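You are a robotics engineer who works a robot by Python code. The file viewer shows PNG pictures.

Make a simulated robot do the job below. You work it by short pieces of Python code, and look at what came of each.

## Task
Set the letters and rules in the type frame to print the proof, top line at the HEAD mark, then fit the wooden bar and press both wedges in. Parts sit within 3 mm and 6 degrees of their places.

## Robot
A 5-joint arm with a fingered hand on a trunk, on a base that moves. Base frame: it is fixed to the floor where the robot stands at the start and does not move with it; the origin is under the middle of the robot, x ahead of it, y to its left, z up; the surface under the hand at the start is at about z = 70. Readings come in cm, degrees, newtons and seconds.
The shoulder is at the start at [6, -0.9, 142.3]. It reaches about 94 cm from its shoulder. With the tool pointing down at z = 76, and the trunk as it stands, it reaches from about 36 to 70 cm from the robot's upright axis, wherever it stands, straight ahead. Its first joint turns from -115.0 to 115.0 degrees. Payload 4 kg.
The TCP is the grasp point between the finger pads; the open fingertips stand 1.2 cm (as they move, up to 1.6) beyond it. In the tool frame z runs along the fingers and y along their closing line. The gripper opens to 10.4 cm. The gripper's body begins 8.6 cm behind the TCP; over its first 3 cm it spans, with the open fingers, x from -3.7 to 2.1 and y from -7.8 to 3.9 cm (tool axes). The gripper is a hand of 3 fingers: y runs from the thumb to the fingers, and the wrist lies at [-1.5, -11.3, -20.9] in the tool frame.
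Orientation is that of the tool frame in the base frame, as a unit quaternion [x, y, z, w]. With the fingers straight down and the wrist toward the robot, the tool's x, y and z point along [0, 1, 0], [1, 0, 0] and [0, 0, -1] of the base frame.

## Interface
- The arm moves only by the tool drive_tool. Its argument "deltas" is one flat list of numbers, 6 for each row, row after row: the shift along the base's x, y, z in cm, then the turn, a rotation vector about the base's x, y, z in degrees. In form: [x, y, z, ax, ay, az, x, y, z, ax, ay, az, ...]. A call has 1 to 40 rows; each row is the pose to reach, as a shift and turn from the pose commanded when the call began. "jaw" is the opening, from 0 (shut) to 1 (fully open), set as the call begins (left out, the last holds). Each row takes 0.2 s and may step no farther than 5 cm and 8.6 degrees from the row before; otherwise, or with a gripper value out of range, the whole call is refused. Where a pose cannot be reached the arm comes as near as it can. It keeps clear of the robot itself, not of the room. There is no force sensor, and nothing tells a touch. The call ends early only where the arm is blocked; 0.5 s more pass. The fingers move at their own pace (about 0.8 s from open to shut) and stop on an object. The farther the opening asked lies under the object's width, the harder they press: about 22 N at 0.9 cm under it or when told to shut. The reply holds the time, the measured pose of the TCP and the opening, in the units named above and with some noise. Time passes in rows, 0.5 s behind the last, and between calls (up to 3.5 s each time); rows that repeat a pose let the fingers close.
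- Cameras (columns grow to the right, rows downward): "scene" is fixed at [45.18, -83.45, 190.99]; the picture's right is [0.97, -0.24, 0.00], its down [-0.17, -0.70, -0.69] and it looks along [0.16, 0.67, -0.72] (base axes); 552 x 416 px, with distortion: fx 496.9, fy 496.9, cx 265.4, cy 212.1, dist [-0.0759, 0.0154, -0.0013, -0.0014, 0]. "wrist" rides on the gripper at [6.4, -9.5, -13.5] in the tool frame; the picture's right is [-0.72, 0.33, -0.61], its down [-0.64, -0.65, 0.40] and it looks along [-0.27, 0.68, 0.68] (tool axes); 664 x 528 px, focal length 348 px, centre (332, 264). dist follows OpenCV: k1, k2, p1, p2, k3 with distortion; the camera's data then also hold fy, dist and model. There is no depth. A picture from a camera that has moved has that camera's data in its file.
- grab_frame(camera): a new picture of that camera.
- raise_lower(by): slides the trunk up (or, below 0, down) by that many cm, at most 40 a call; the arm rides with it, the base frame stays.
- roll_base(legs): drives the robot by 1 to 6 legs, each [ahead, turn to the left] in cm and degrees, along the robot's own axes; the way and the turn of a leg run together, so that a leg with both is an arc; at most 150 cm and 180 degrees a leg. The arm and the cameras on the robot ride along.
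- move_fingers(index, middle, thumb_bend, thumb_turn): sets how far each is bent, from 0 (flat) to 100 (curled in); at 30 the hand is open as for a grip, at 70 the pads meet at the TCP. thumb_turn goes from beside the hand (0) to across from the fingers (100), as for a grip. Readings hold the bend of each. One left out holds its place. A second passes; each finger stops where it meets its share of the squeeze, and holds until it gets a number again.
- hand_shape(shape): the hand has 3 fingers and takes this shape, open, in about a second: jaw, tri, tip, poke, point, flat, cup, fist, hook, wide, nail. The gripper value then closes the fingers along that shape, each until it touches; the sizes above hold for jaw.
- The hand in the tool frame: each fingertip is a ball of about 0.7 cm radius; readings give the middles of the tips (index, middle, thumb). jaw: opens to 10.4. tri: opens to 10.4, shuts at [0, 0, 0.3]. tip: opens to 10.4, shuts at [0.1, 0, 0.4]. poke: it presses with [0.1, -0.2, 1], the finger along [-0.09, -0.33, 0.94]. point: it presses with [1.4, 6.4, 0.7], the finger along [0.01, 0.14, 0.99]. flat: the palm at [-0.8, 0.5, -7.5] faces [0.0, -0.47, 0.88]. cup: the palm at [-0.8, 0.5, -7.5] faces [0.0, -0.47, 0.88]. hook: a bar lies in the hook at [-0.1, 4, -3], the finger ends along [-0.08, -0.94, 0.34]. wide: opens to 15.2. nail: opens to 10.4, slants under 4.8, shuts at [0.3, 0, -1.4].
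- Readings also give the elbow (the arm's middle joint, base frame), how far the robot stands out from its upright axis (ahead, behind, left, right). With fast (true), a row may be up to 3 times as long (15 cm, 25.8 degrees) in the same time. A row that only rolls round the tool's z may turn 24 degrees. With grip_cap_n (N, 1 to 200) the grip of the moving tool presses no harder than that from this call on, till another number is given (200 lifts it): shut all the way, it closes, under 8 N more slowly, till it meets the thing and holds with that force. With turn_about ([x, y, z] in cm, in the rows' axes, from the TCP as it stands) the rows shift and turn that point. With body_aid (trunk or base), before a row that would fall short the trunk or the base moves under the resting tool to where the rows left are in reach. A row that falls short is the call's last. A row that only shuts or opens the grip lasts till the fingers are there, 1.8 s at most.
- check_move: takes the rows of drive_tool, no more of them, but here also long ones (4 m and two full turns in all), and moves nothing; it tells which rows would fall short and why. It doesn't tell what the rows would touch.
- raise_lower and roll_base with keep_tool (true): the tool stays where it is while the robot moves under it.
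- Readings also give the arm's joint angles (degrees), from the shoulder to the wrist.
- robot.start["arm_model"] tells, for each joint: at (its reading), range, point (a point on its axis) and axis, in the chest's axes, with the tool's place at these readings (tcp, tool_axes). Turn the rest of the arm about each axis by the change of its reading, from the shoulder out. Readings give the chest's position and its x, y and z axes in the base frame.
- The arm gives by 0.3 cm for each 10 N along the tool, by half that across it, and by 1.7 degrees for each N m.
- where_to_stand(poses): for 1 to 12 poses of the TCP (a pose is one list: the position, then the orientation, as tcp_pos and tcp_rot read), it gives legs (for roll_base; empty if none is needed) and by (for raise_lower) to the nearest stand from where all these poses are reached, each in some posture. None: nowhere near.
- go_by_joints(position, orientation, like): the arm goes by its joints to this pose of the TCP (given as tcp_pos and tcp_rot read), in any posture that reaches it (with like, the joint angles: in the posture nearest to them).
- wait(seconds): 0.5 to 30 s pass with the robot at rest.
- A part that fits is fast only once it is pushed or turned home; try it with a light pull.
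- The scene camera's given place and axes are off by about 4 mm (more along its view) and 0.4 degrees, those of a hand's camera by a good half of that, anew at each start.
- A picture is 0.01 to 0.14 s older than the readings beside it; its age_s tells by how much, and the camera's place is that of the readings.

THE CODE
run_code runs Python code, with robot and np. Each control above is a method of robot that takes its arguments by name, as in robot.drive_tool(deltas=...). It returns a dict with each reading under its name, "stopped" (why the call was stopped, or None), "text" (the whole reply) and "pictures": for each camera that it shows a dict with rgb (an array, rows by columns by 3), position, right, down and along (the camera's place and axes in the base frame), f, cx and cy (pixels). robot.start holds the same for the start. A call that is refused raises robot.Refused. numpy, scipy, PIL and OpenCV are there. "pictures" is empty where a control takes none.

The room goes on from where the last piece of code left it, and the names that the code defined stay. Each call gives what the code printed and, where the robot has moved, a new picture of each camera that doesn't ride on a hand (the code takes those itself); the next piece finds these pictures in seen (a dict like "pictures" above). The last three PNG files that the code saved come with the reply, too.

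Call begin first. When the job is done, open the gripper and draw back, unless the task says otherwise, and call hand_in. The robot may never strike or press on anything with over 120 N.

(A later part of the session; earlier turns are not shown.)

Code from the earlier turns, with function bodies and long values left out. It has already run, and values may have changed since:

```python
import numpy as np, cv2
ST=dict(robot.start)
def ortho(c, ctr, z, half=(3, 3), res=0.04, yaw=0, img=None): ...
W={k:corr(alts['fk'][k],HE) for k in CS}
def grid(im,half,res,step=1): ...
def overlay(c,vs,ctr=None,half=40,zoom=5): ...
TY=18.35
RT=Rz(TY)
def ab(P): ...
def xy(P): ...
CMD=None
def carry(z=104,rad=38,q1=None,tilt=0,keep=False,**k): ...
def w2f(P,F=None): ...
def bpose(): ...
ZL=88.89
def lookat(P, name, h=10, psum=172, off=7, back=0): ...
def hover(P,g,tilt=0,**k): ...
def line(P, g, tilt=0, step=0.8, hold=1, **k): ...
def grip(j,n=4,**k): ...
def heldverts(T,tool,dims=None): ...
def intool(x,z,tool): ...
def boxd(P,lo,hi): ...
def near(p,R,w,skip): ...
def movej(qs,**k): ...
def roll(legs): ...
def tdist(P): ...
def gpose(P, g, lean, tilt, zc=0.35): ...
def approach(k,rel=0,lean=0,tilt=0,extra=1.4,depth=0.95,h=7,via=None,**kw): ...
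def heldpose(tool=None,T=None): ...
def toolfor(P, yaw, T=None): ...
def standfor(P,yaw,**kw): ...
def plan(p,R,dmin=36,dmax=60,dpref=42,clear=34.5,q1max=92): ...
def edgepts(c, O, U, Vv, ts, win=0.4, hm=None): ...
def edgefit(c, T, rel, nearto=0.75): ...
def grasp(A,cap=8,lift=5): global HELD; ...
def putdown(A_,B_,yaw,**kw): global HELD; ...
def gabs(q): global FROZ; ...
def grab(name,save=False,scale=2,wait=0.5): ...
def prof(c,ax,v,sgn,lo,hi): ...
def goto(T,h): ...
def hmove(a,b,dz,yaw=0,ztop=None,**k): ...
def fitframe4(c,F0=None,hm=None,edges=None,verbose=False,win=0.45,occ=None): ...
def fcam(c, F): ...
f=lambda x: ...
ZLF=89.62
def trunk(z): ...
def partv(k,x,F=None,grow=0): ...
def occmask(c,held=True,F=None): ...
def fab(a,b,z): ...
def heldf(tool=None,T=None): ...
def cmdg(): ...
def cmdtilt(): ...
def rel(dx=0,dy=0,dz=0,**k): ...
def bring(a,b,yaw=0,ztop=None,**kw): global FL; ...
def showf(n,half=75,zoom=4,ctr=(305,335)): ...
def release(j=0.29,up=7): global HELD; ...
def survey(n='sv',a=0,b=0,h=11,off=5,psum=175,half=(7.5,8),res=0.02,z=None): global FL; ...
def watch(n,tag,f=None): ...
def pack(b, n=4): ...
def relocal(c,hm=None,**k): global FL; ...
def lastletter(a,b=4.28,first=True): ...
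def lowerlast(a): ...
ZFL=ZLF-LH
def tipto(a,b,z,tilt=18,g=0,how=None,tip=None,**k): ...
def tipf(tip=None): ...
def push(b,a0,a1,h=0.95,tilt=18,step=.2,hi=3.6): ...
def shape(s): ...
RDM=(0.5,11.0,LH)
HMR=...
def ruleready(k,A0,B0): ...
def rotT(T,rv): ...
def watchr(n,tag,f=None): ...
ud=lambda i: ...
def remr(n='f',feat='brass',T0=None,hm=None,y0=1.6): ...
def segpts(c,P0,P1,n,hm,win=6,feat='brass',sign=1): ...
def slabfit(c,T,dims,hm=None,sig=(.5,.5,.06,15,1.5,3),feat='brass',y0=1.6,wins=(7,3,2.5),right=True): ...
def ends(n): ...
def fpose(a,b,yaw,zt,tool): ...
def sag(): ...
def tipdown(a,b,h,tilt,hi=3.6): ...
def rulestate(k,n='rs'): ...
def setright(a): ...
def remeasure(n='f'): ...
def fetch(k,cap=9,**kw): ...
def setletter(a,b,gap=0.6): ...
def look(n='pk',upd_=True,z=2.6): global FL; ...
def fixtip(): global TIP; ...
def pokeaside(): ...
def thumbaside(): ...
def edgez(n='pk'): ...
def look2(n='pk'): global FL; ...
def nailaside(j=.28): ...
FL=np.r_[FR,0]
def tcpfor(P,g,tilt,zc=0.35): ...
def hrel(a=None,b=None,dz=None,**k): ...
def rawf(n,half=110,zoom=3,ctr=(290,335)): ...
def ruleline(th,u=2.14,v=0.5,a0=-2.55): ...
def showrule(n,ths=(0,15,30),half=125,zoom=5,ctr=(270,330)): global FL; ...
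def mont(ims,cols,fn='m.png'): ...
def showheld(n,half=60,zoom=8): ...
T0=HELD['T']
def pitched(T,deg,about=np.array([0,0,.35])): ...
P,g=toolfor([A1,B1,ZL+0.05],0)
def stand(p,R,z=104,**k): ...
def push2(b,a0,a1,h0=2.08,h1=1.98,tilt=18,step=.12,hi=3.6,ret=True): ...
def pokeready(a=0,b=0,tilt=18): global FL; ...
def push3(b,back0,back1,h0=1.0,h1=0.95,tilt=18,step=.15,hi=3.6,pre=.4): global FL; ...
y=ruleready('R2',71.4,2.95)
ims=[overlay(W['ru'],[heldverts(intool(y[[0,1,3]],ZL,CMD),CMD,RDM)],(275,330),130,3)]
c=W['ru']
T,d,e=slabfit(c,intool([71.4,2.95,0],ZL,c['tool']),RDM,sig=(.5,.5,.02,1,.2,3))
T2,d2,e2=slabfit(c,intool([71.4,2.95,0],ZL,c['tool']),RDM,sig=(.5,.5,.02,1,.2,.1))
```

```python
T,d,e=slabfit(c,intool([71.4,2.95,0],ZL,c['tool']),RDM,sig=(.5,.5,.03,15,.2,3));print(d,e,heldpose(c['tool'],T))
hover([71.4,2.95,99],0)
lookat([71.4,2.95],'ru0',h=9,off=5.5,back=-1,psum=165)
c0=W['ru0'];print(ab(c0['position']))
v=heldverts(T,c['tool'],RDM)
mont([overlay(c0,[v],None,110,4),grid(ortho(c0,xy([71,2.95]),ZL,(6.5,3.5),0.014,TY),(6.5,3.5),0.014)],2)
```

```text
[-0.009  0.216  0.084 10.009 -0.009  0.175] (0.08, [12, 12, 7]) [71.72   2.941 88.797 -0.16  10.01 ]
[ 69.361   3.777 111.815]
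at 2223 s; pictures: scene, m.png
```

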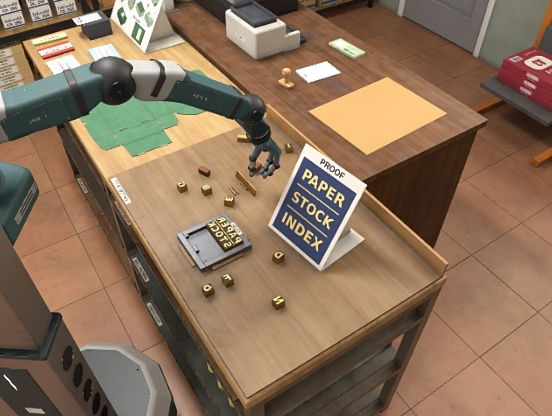

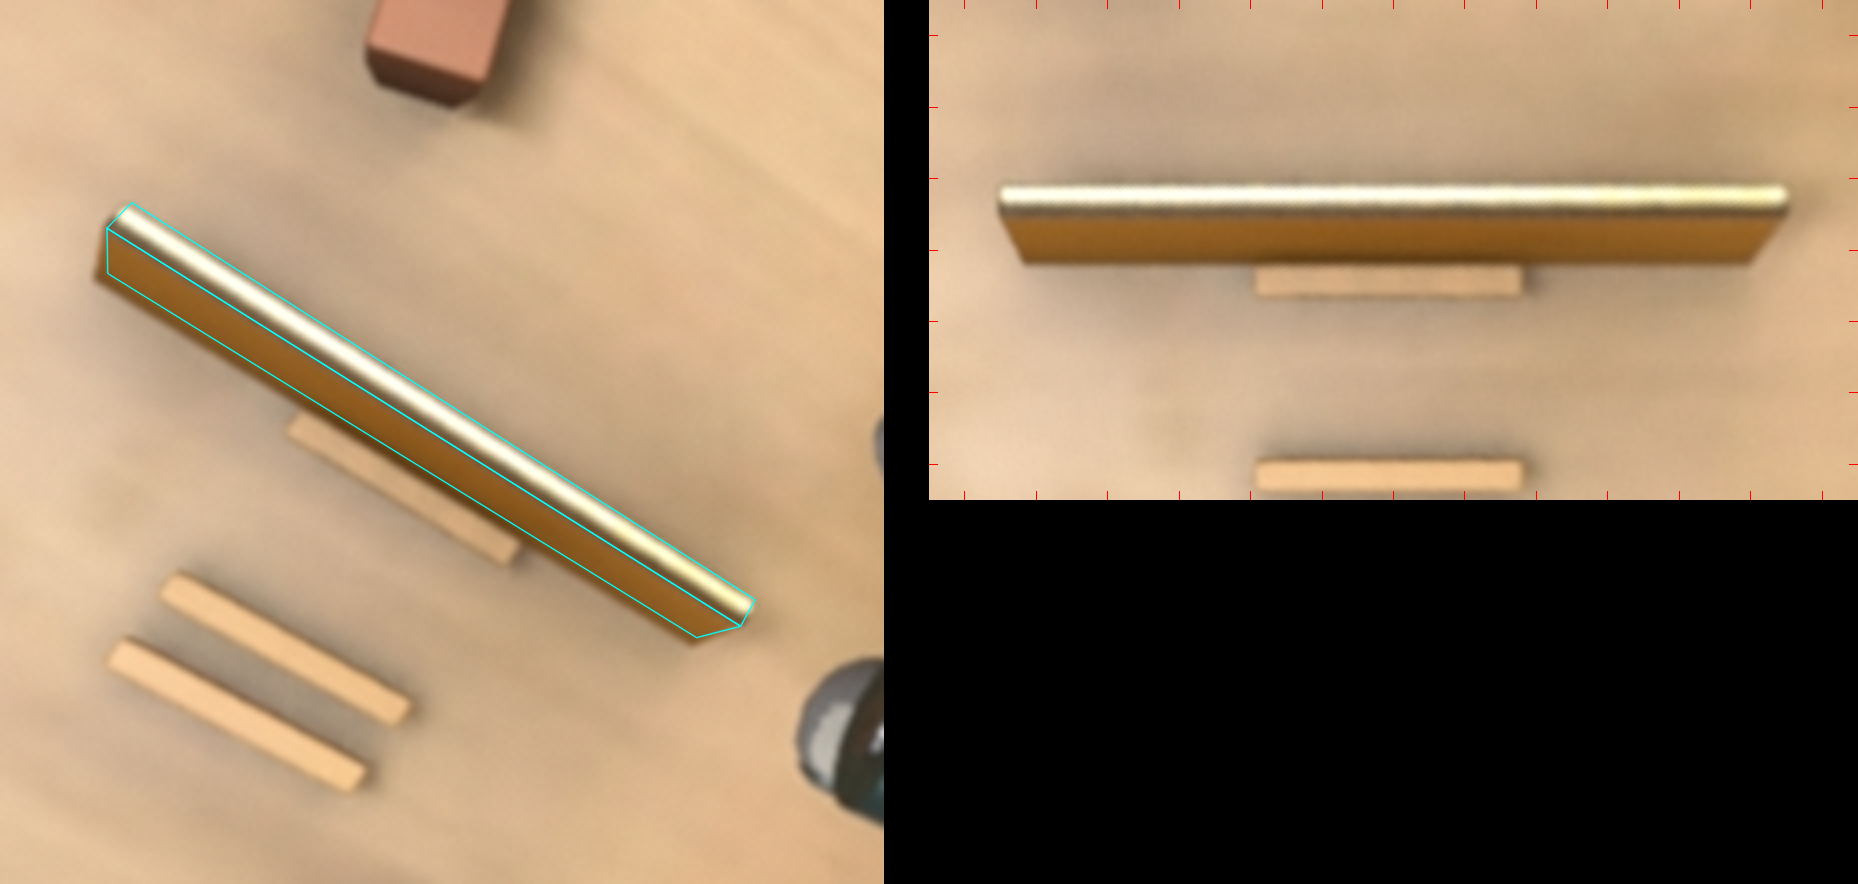

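```python
hover([71.55,2.95,98],0,jaw=.2);hover([71.55,2.95,92.5],0)
P=np.array([71.55,2.95,ZL-.6+.35]);line(P+[0,0,2],0,jaw=.19);print(line(P,0,step=.5),sag(),ST['fingertips'])
def rr2(A0,B0):
    c=grab('ru');T,d,e=slabfit(c,intool([A0,B0,0],ZL,c['tool']),RDM,sig=(.5,.5,.02,15,.2,3));y=heldpose(CMD,T);print('rule at',y,'rot',d[3:],e);return y,overlay(c,[heldverts(T,CMD,RDM)],(275,330),130,3)
y,im=rr2(71.6,2.95);ims=[im]
rel(dx=-0.85,step=.1);y,im=rr2(71.3,2.95);print(ST['fingertips'])
line([71.25,2.95,P[2]],0,step=.15);y,im=rr2(71.25,2.95);ims.append(im);mont(ims,2)
```

```text
0.11075536789668071 [-0.022  0.004  0.065] [[0.92, 1.74, 0.37], [-0.91, 1.7, 0.35], [0.0, -1.79, 0.32]]
rule at [71.686  2.859 88.881 -0.275  9.708] rot [ 9.708 -0.041  0.288] (0.07, [11, 12, 7])
rule at [71.619  2.88  88.887 -0.179  5.363] rot [ 5.363 -0.01   0.188] (0.08, [10, 12, 7])
[[0.92, 1.74, 0.37], [-0.91, 1.7, 0.35], [0.0, -1.79, 0.32]]
rule at [71.703  2.869 88.883 -0.146  8.671] rot [ 8.671 -0.027  0.159] (0.07, [11, 12, 7])
at 2233 s; pictures: scene, m.png
```

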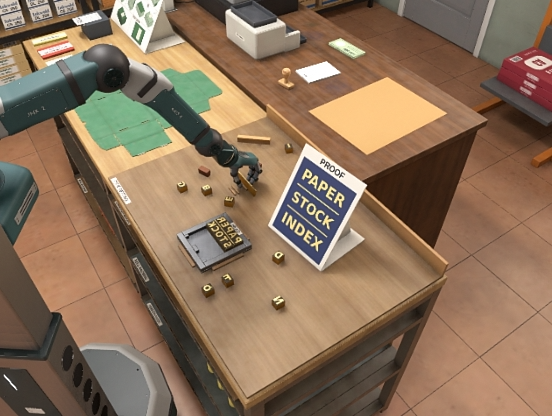

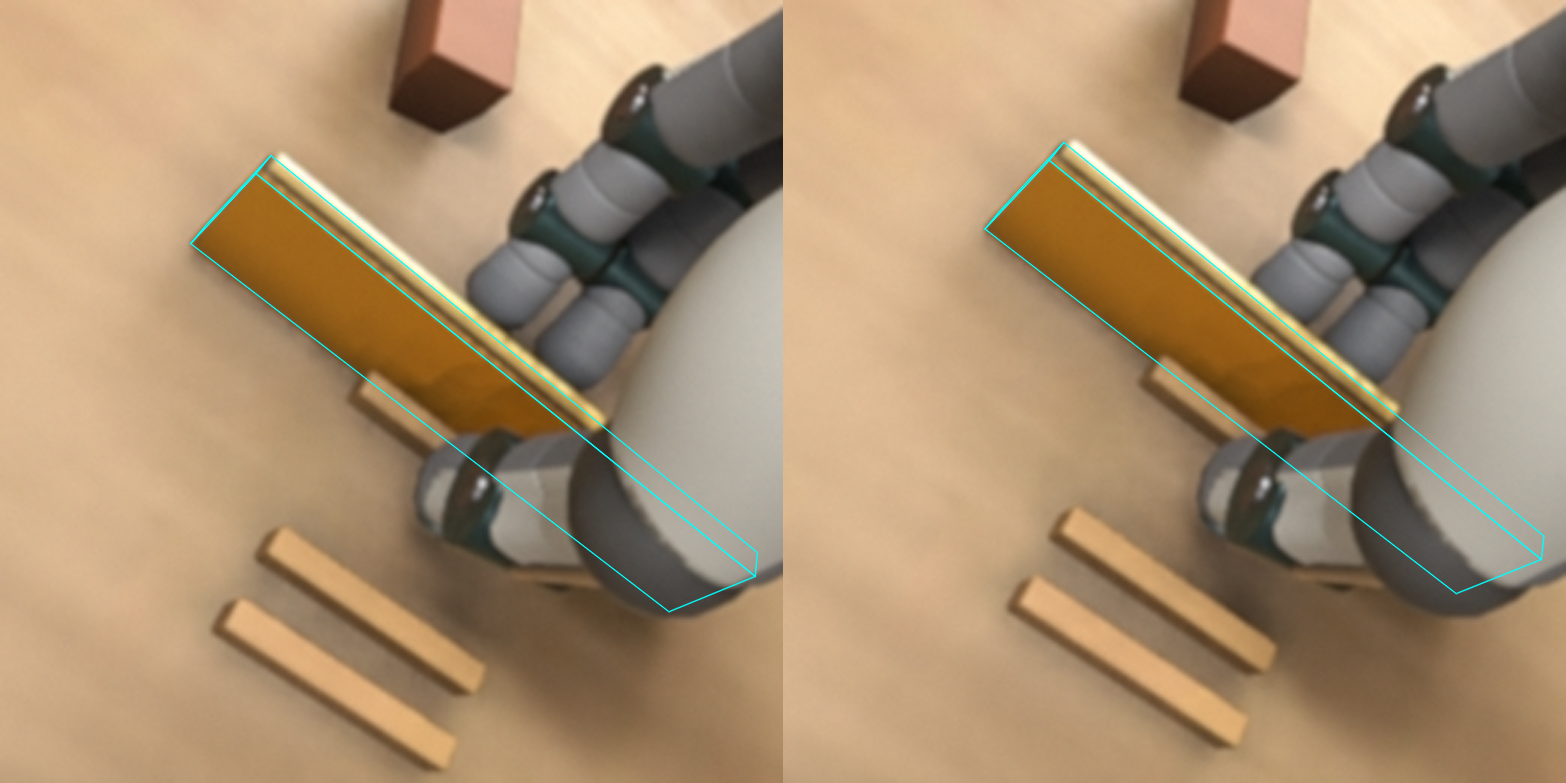

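```python
line([70.7,2.92,P[2]],0,step=.15);rel(dx=-0.33,step=.08);y,im=rr2(71.3,2.9);print(ST['fingertips']);ims=[im]
line([71.25,2.9,P[2]],0,step=.15);y,im=rr2(71.25,2.9);ims.append(im);mont(ims,2)
```

```text
rule at [71.181  2.966 88.889 -0.12   3.605] rot [-3.605 -0.012  0.115] (0.1, [11, 11, 7])
[[0.92, 1.74, 0.37], [-0.77, 1.82, 0.32], [0.0, -1.79, 0.32]]
rule at [71.17   3.    88.889 -0.151  3.261] rot [-3.261 -0.023  0.147] (0.08, [12, 12, 7])
at 2238 s; pictures: scene, m.png
```

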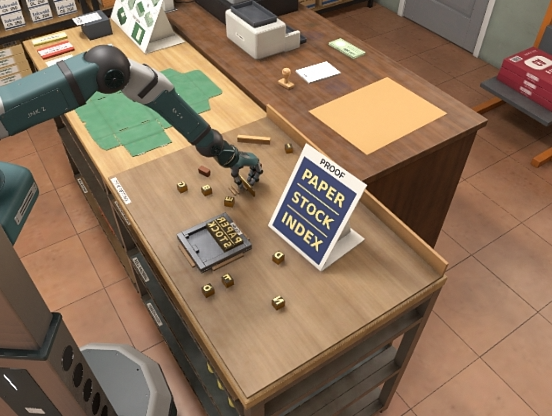

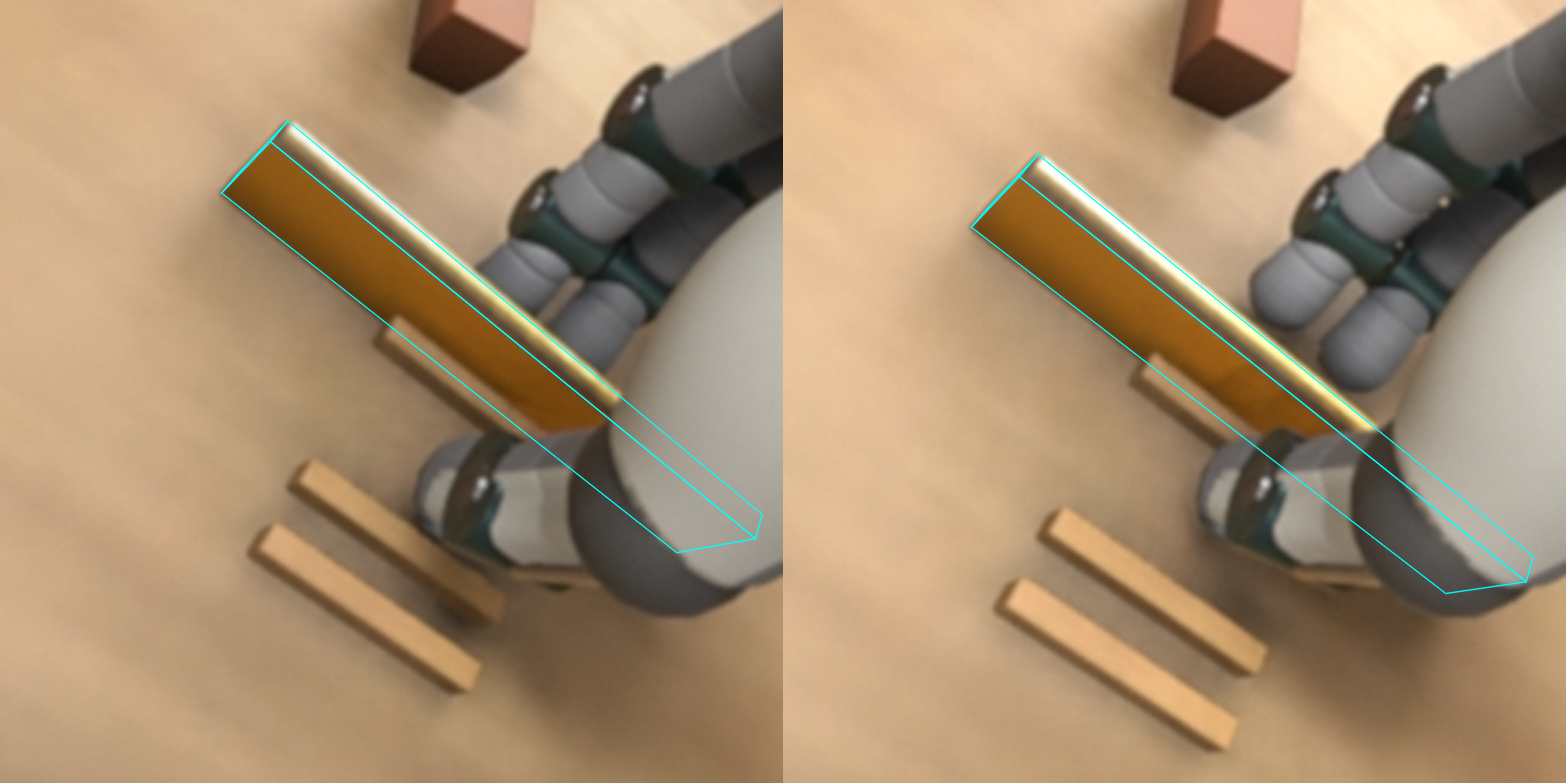

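```python
line([71.22,2.97,P[2]],0,step=.1);y,im=rr2(71.2,2.97)
T0=intool([71.22,y[1],y[3]],ZL,CMD);ims=[]
r=grip(0,n=10,grip_cap_n=6);c=grab('g1');T1,d,e=slabfit(c,T0,RDM);print(r['grip_width'],r['fingertips'],d,e);ims.append(overlay(c,[heldverts(T1,CMD,RDM)],(275,330),130,3))
assert ST['grip_width']<.7
rel(dz=1.2,step=.25);rel(dz=3,step=.6);c=grab('g2');T2,d,e=slabfit(c,T1,RDM,sig=(.5,.5,.06,15,2,8));print(ST['grip_width'],ST['fingertips'],d,e);ims.append(overlay(c,[heldverts(T2,CMD,RDM)],(275,330),130,3))
HELD=dict(k='R2',rel=0,tilt=0,lean=0,T=T2,w=2,dims=RDM);print(heldpose());mont(ims,2)
```

```text
rule at [71.22   3.013 88.889 -0.191  3.322] rot [-3.323 -0.019  0.184] (0.06, [12, 11, 7])
0.16 [[0.86, 0.79, 0.35], [-0.83, 0.89, 0.37], [-0.03, -0.77, 0.25]] [ 0.038  0.196  0.025  5.031 -0.546 -0.095] (0.12, [12, 12, 7])
0.09 [[0.8, 0.7, 0.42], [-0.91, 0.72, 0.42], [-0.01, -0.88, 0.23]] [-0.051 -0.073 -0.029 -4.283  0.818  0.937] (0.1, [11, 12, 7])
[71.351  2.997 93.094 -1.013  0.815]
at 2246 s; pictures: scene, m.png
```

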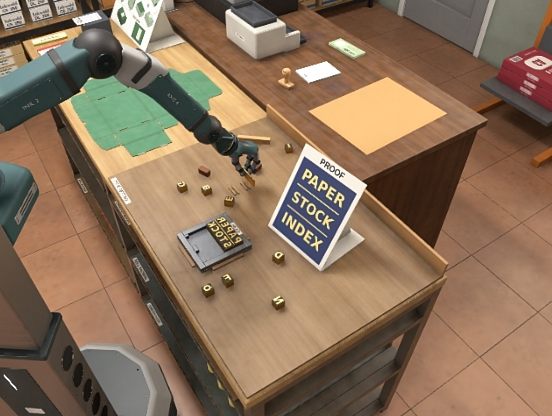

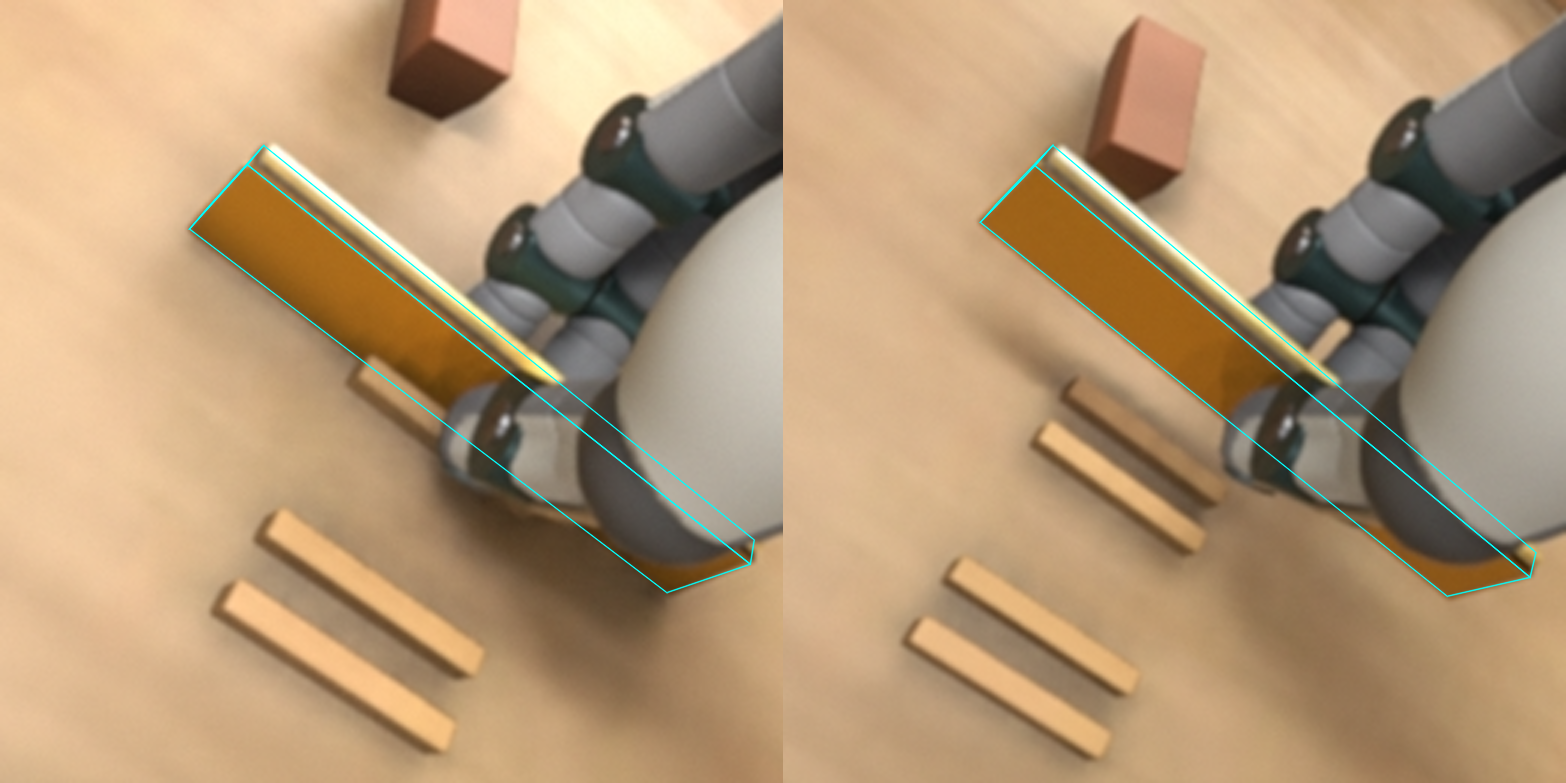

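```python
AR=-1.5
rel(dz=2.5);rel(dx=-6,step=1.5)
bring(AR,0);remr('f0');hmove(AR,0,1.9,step=.5);remr('f1')
hmove(AR,0,1.5,step=.3);remr('f2')
mont([showf('f2',150,3,(300,345))]+ends('f2'),3)
```

```text
stand [ 0.26 41.92]
lean -0.1 picked with 0
f0 in hand [ 0.042 -0.014  0.004  0.218  0.317 -1.767] (0.11, [12, 12, 7]) frame [ 0.012 -0.082  0.007  0.031] (18, 27, 0.013) 
   -> part [-1.525  0.121 93.585  1.795] top leans to head 1.0, left end up 0.3 0.0
f1 in hand [-0.007  0.009  0.024  0.032 -0.097  0.171] (0.15, [12, 12, 7]) frame [ 0.073 -0.063 -0.201  0.035] (15, 27, 0.011) 
   -> part [-1.551 -0.029 91.492  0.035] top leans to head 1.0, left end up 1.4 0.0
f2 in hand [ 0.006  0.083  0.127  0.6   -0.983  0.64 ] (0.1, [12, 12, 7]) frame [ 0.074 -0.145 -0.279  0.002] (15, 26, 0.01) 
   -> part [-1.412  0.097 91.026 -0.573] top leans to head 1.6, left end up 0.5 0.0
at 2262 s; pictures: scene
```

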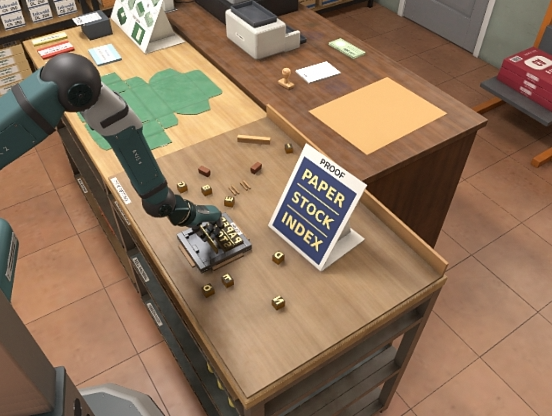

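```python
x=heldf();rel(dy=-x[1],dx=AR-x[0],step=.1);remr('f2')
mont([showf('f2',150,3,(300,345))]+ends('f2'),2)
```

```text
f2 in hand [ 0.014  0.015  0.02   0.129 -0.412  0.254] (0.12, [12, 12, 7]) frame [ 0.033 -0.16  -0.245  0.044] (15, 26, 0.01) 
   -> part [-1.442  0.033 90.965 -0.873] top leans to head 1.7, left end up 0.0 0.0
at 2263 s; pictures: scene, m.png
```

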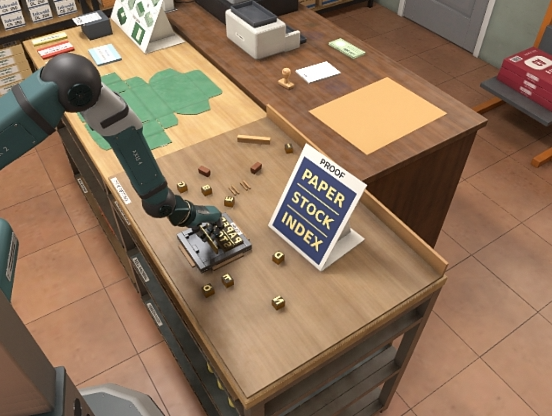

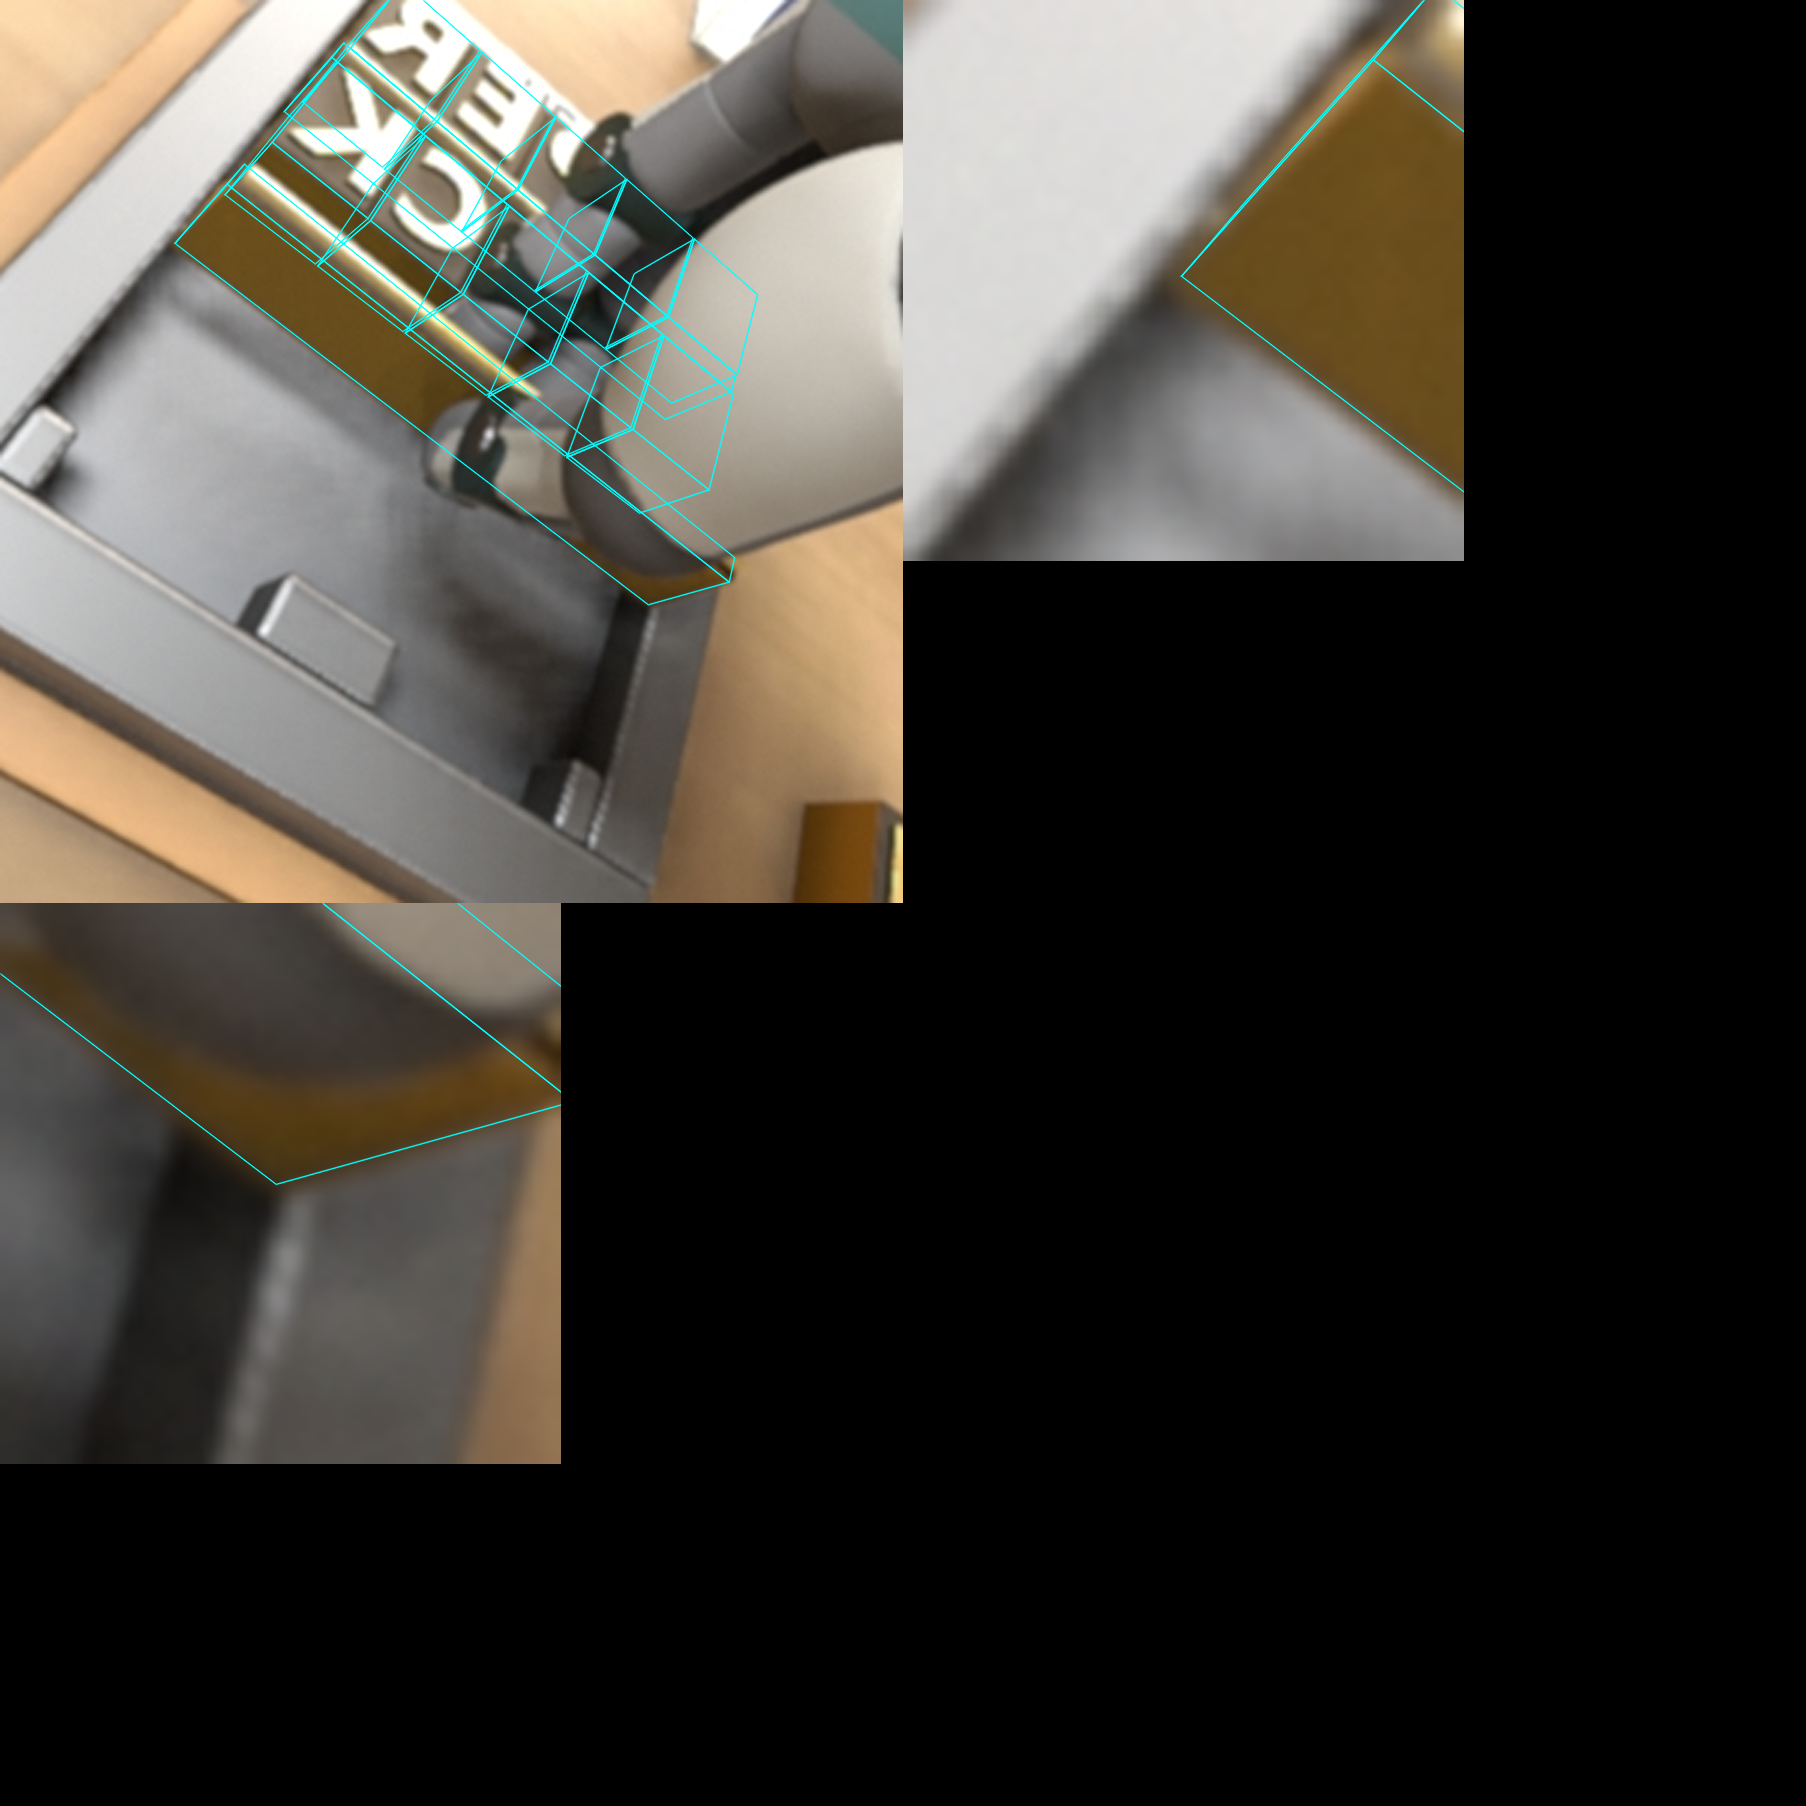

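```python
rel(dz=-.3,step=.12);remr('f3');print(sag())
x=heldf();rel(dy=-x[1]*.6,dz=-.35,step=.15);remr('f4');print(sag())
x=heldf();assert x[2]<90.6
rel(dy=-x[1]*.6,dx=AR-x[0],dz=ZLF+.25-x[2],step=.15);remr('f5');print(sag(),ST['fingertips'])
mont([showf('f5',150,3,(300,345)),rawf('f5',150,3,(300,345))],2)
```

```text
f3 in hand [-0.023 -0.019 -0.029 -0.203  0.539 -0.382] (0.18, [12, 12, 7]) frame [ 0.06  -0.084 -0.231 -0.063] (16, 27, 0.011) 
   -> part [-1.491 -0.072 90.8   -0.493] top leans to head 1.5, left end up 0.6 0.0
[-0.024  0.011  0.101]
f4 in hand [-0.021 -0.008 -0.016 -0.331  0.336  0.067] (0.13, [12, 12, 7]) frame [ 0.029 -0.055 -0.247 -0.058] (16, 26, 0.01) 
   -> part [-1.471 -0.083 90.46  -0.541] top leans to head 1.2, left end up 0.9 0.0
[ 0.056 -0.031  0.104]
f5 in hand [ 0.001 -0.076 -0.082 -1.645 -0.404  1.417] (0.12, [12, 12, 7]) frame [ 0.015  0.004 -0.21  -0.211] (17, 26, 0.01) 
   -> part [-1.579 -0.087 90.105 -2.027] top leans to head -0.4, left end up 0.6 0.0
[ 0.041 -0.081  0.204] [[0.75, 0.7, 0.32], [-1.03, 0.67, 0.45], [-0.1, -0.93, 0.3]]
at 2267 s; pictures: scene, m.png
```

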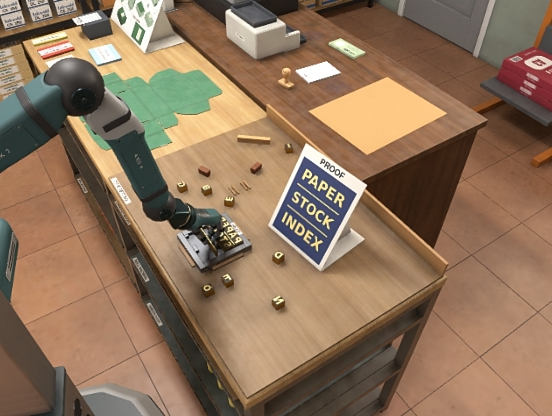

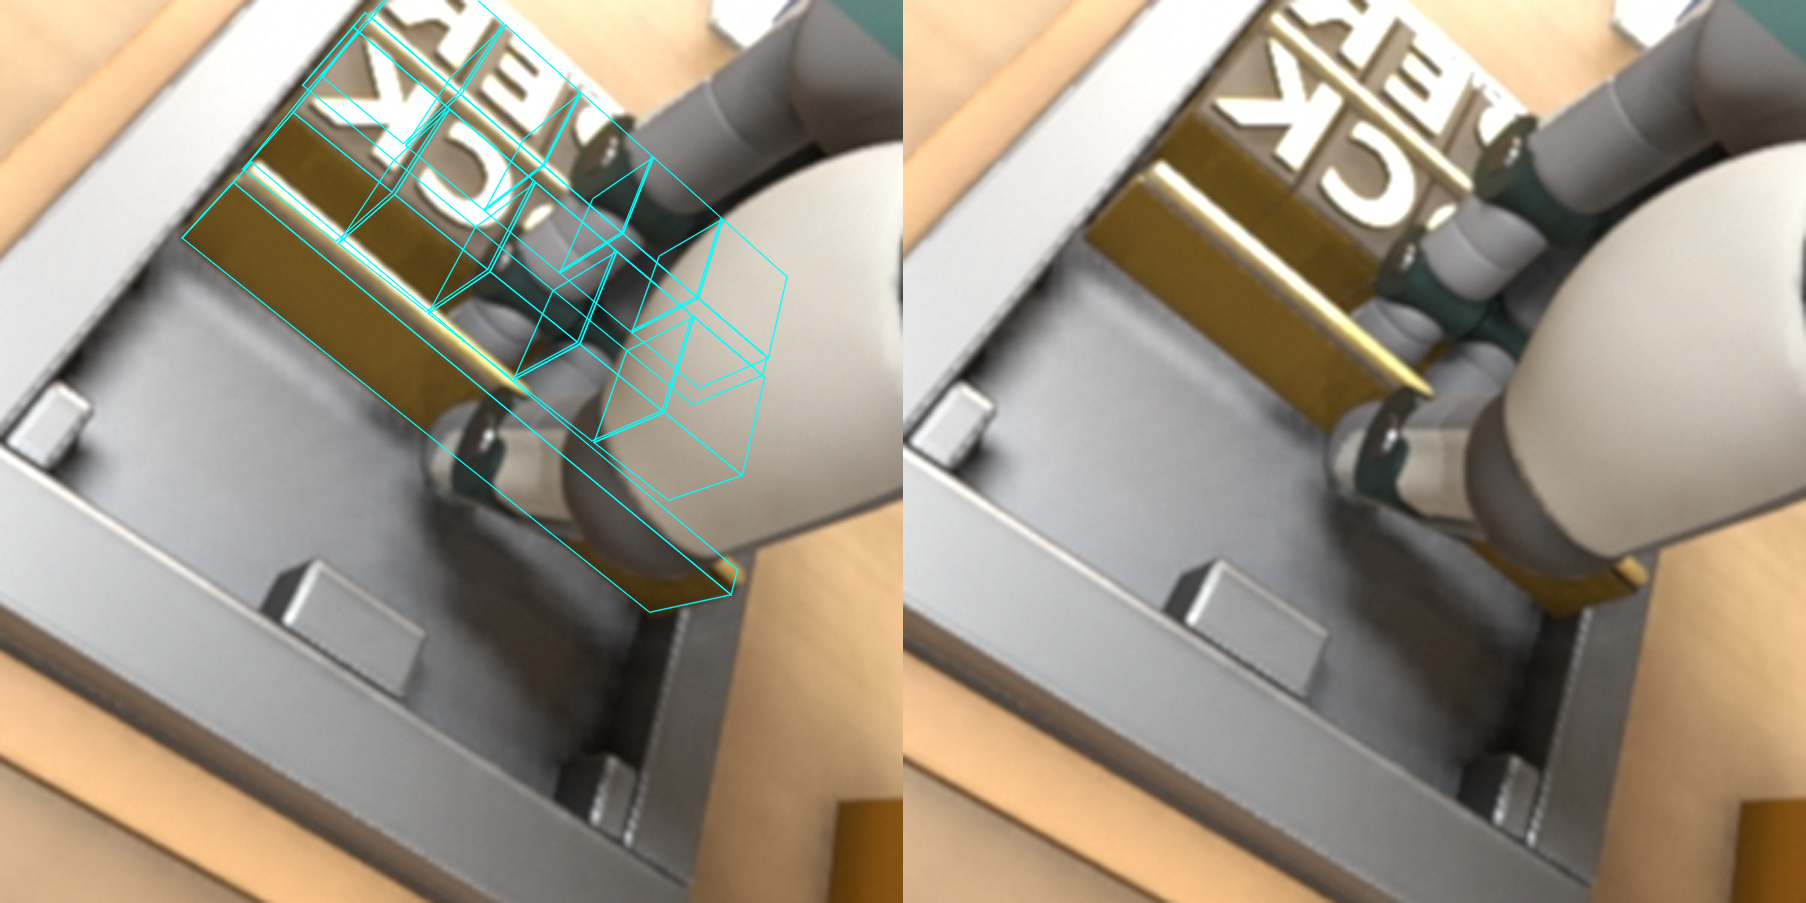

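```python
HELD['tilt']=4
x=heldf();hmove(-1.7,0,x[2]-ZLF-0.05,yaw=-1,step=.1);remr('f5');print(sag(),ST['fingertips'])
x=heldf();rel(dy=-x[1]*.6,dz=ZLF+.1-x[2],step=.1);remr('f6');print(sag(),ST['fingertips'])
mont([showf('f6',150,3,(300,345)),rawf('f6',150,3,(300,345))],2)
```

```text
f5 in hand [ 0.037 -0.069 -0.122  1.329 -0.109 -3.1  ] (0.21, [12, 12, 7]) frame [ 0.081 -0.037  0.262 -0.091] (15, 25, 0.014) 
   -> part [-1.83   0.093 90.054  1.644] top leans to head -3.1, left end up -0.3 0.05
[ 0.002 -0.11   0.103] [[0.85, 0.67, 0.46], [-0.78, 0.74, 0.44], [-0.1, -0.93, 0.3]]
f6 in hand [ 0.038  0.23   0.406  2.152 -4.912  3.86 ] (0.15, [12, 12, 7]) frame [ 0.135 -0.053  0.127 -0.162] (16, 25, 0.013) 
   -> part [-1.6    0.14  89.401 -2.265] top leans to head -0.8, left end up -4.9 0.06
[-0.031 -0.061  0.166] [[0.85, 0.67, 0.46], [-0.85, 0.78, 0.42], [-0.1, -0.93, 0.3]]
at 2270 s; pictures: scene, m.png
```

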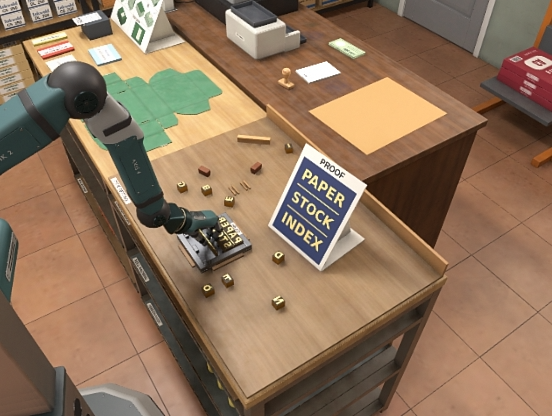

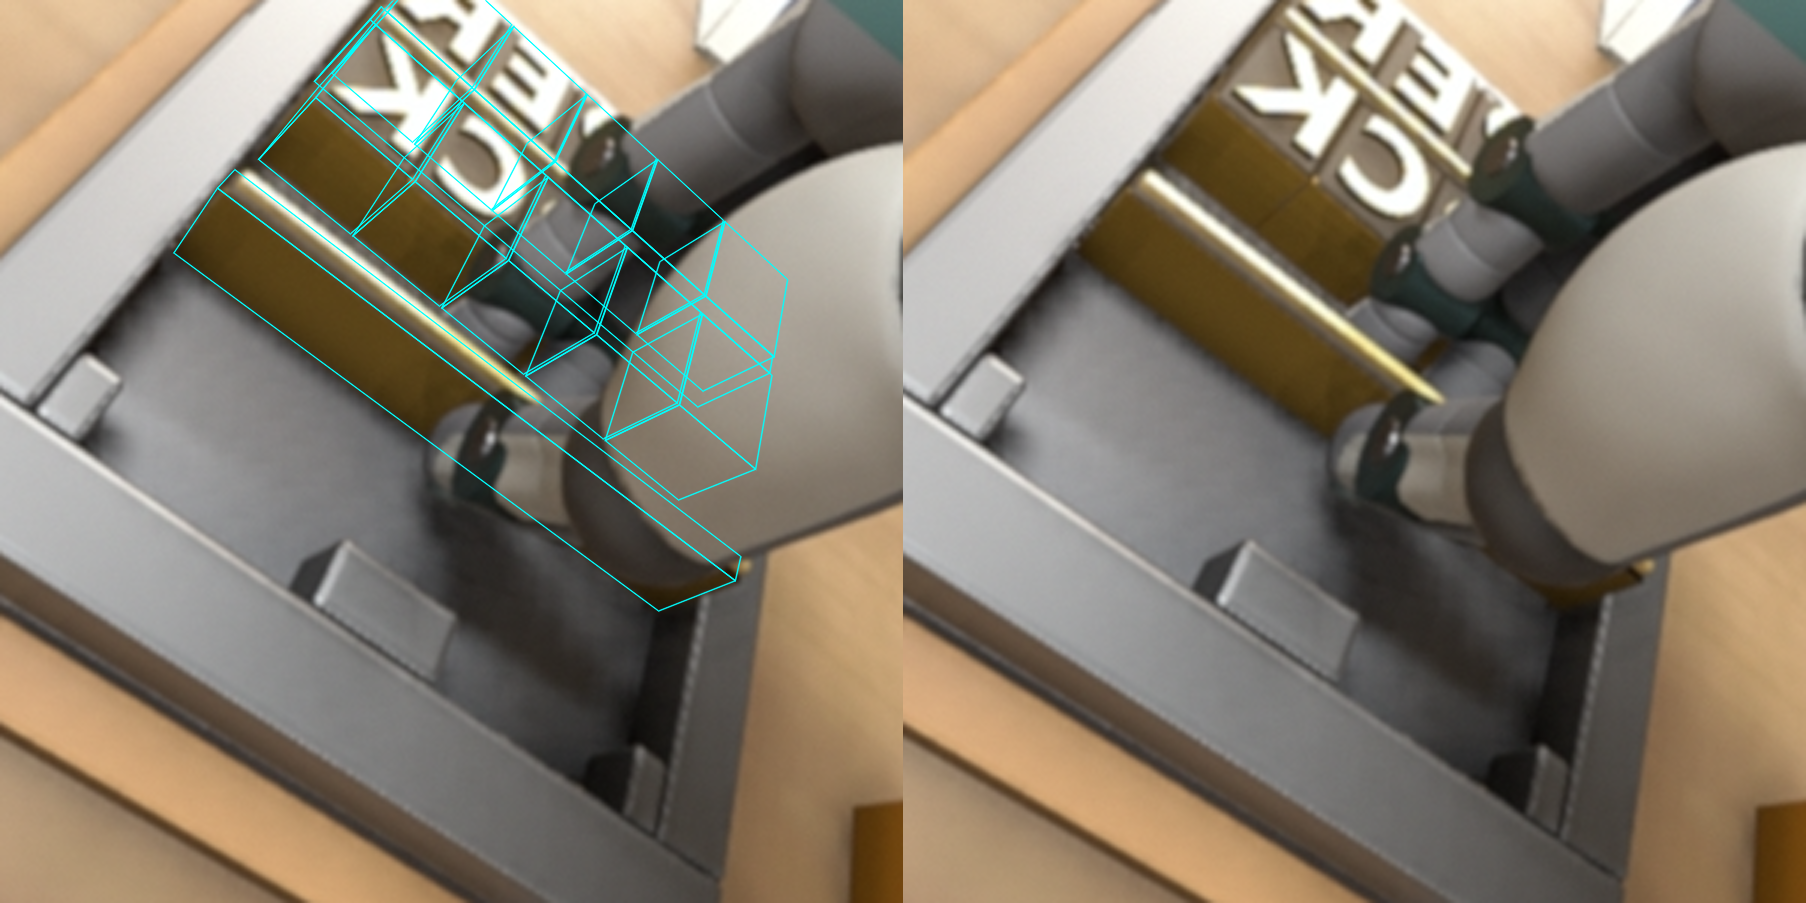

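```python
T5,d,e=slabfit(W['f5'],T2,RDM,sig=(.3,.5,.05,15,1,8));print(d,e);HELD['T']=T5
c=grab('f6');print(relocal(c,hm=HMR),heldf())
rel(dz=-0.2,step=.07,hold=2);c=grab('f6');print(relocal(c,hm=HMR),heldf(),sag(),ST['fingertips'])
T,d,e=slabfit(c,fpose(-1.8,0,0,ZLF,c['tool']),RDM,sig=(.02,.5,.02,15,.1,5),right=False);M=RT.T@CMD[1]@T[1];print('if on the floor',heldf(CMD,T),np.degrees(np.arcsin(M[0,2])),e)
print([w2f(CMD[0]+CMD[1]@t,FL)-[0,0,FL[3]+ZFL] for t in ST['fingertips']])
mont([overlay(c,[heldverts(T,CMD,RDM)],(300,345),150,3),rawf('f6',150,3,(300,345))],2)
```

```text
[ 0.047 -0.094 -0.099  0.062 -0.558 -2.851] (0.21, [12, 12, 7])
(array([ 0.133, -0.059,  0.077, -0.155]), (16, 24, 0.016)) [-1.9    0.049 89.808  1.952  3.192]
(array([ 0.135, -0.057,  0.141, -0.294]), (16, 24, 0.014)) [-1.901  0.05  89.747  1.855  3.192] [-0.051 -0.061  0.24 ] [[0.85, 0.67, 0.46], [-0.91, 0.65, 0.38], [0.1, -0.84, 0.31]]
if on the floor [-1.847  0.054 89.618 -1.122  3.684] -3.6835406869645184 (0.12, [12, 12, 7])
[array([-1.214,  0.826,  1.506]), array([-1.238, -0.935,  1.57 ]), array([-2.73 ,  0.074,  1.544])]
at 2272 s; pictures: scene, m.png
```

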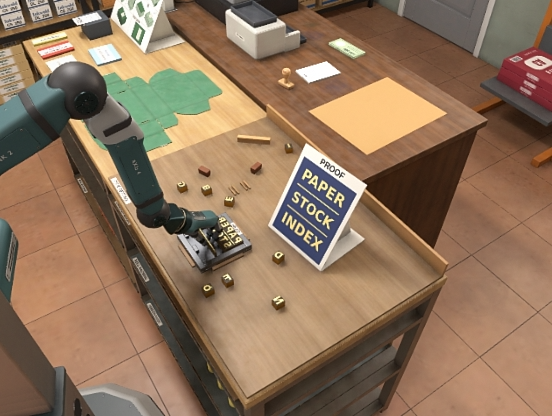

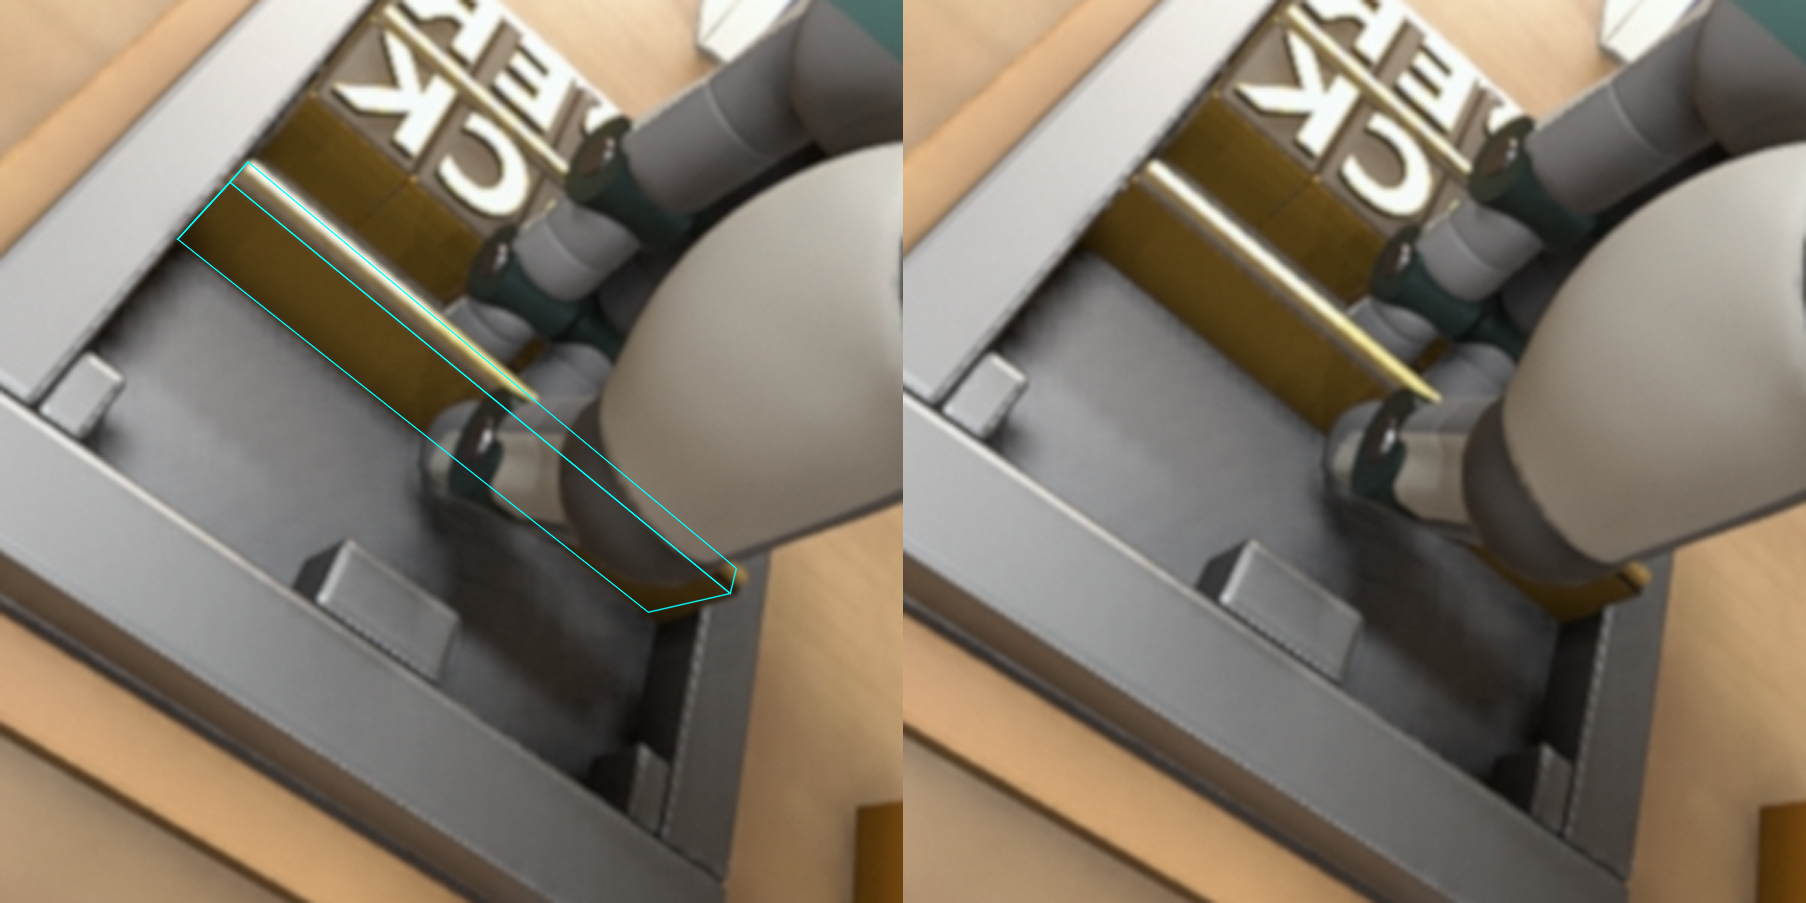

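```python
def rulenow(n='f9',a0=-1.85):
    c=grab(n);r=relocal(c,hm=HMR)
    T,d,e=slabfit(c,fpose(a0,0,-.5,ZLF,c['tool']),RDM,sig=(.02,.5,.02,15,.1,5),right=False);M=RT.T@CMD[1]@T[1]
    print('rule',heldf(CMD,T)[:4],'lean %.1f'%np.degrees(np.arcsin(M[0,2])),e,'tips',[np.round(w2f(CMD[0]+CMD[1]@t,FL)-[0,0,FL[3]+ZFL],2) for t in ST['fingertips']],sag());return overlay(c,[heldverts(T,CMD,RDM)],(300,345),150,3)
rel(dz=0.1,step=.05);grip(0.06,n=5);ims=[rulenow()]
grip(0.105,n=5);ims.append(rulenow());mont(ims,2)
```

```text
rule [-2.133  0.05  89.601 -6.756] lean -6.5 (0.1, [12, 12, 7]) tips [array([-1.02,  0.99,  1.57]), array([-1.22, -0.82,  1.63]), array([-3.15,  0.07,  1.63])] [-0.183  0.036  0.083]
rule [-1.45   0.051 89.649 -4.642] lean -1.2 (0.21, [10, 1, 7]) tips [array([-0.42,  0.93,  1.63]), array([-0.53, -0.85,  1.58]), array([-2.94,  0.1 ,  1.58])] [-0.226 -0.057  0.147]
at 2277 s; pictures: scene, m.png
```

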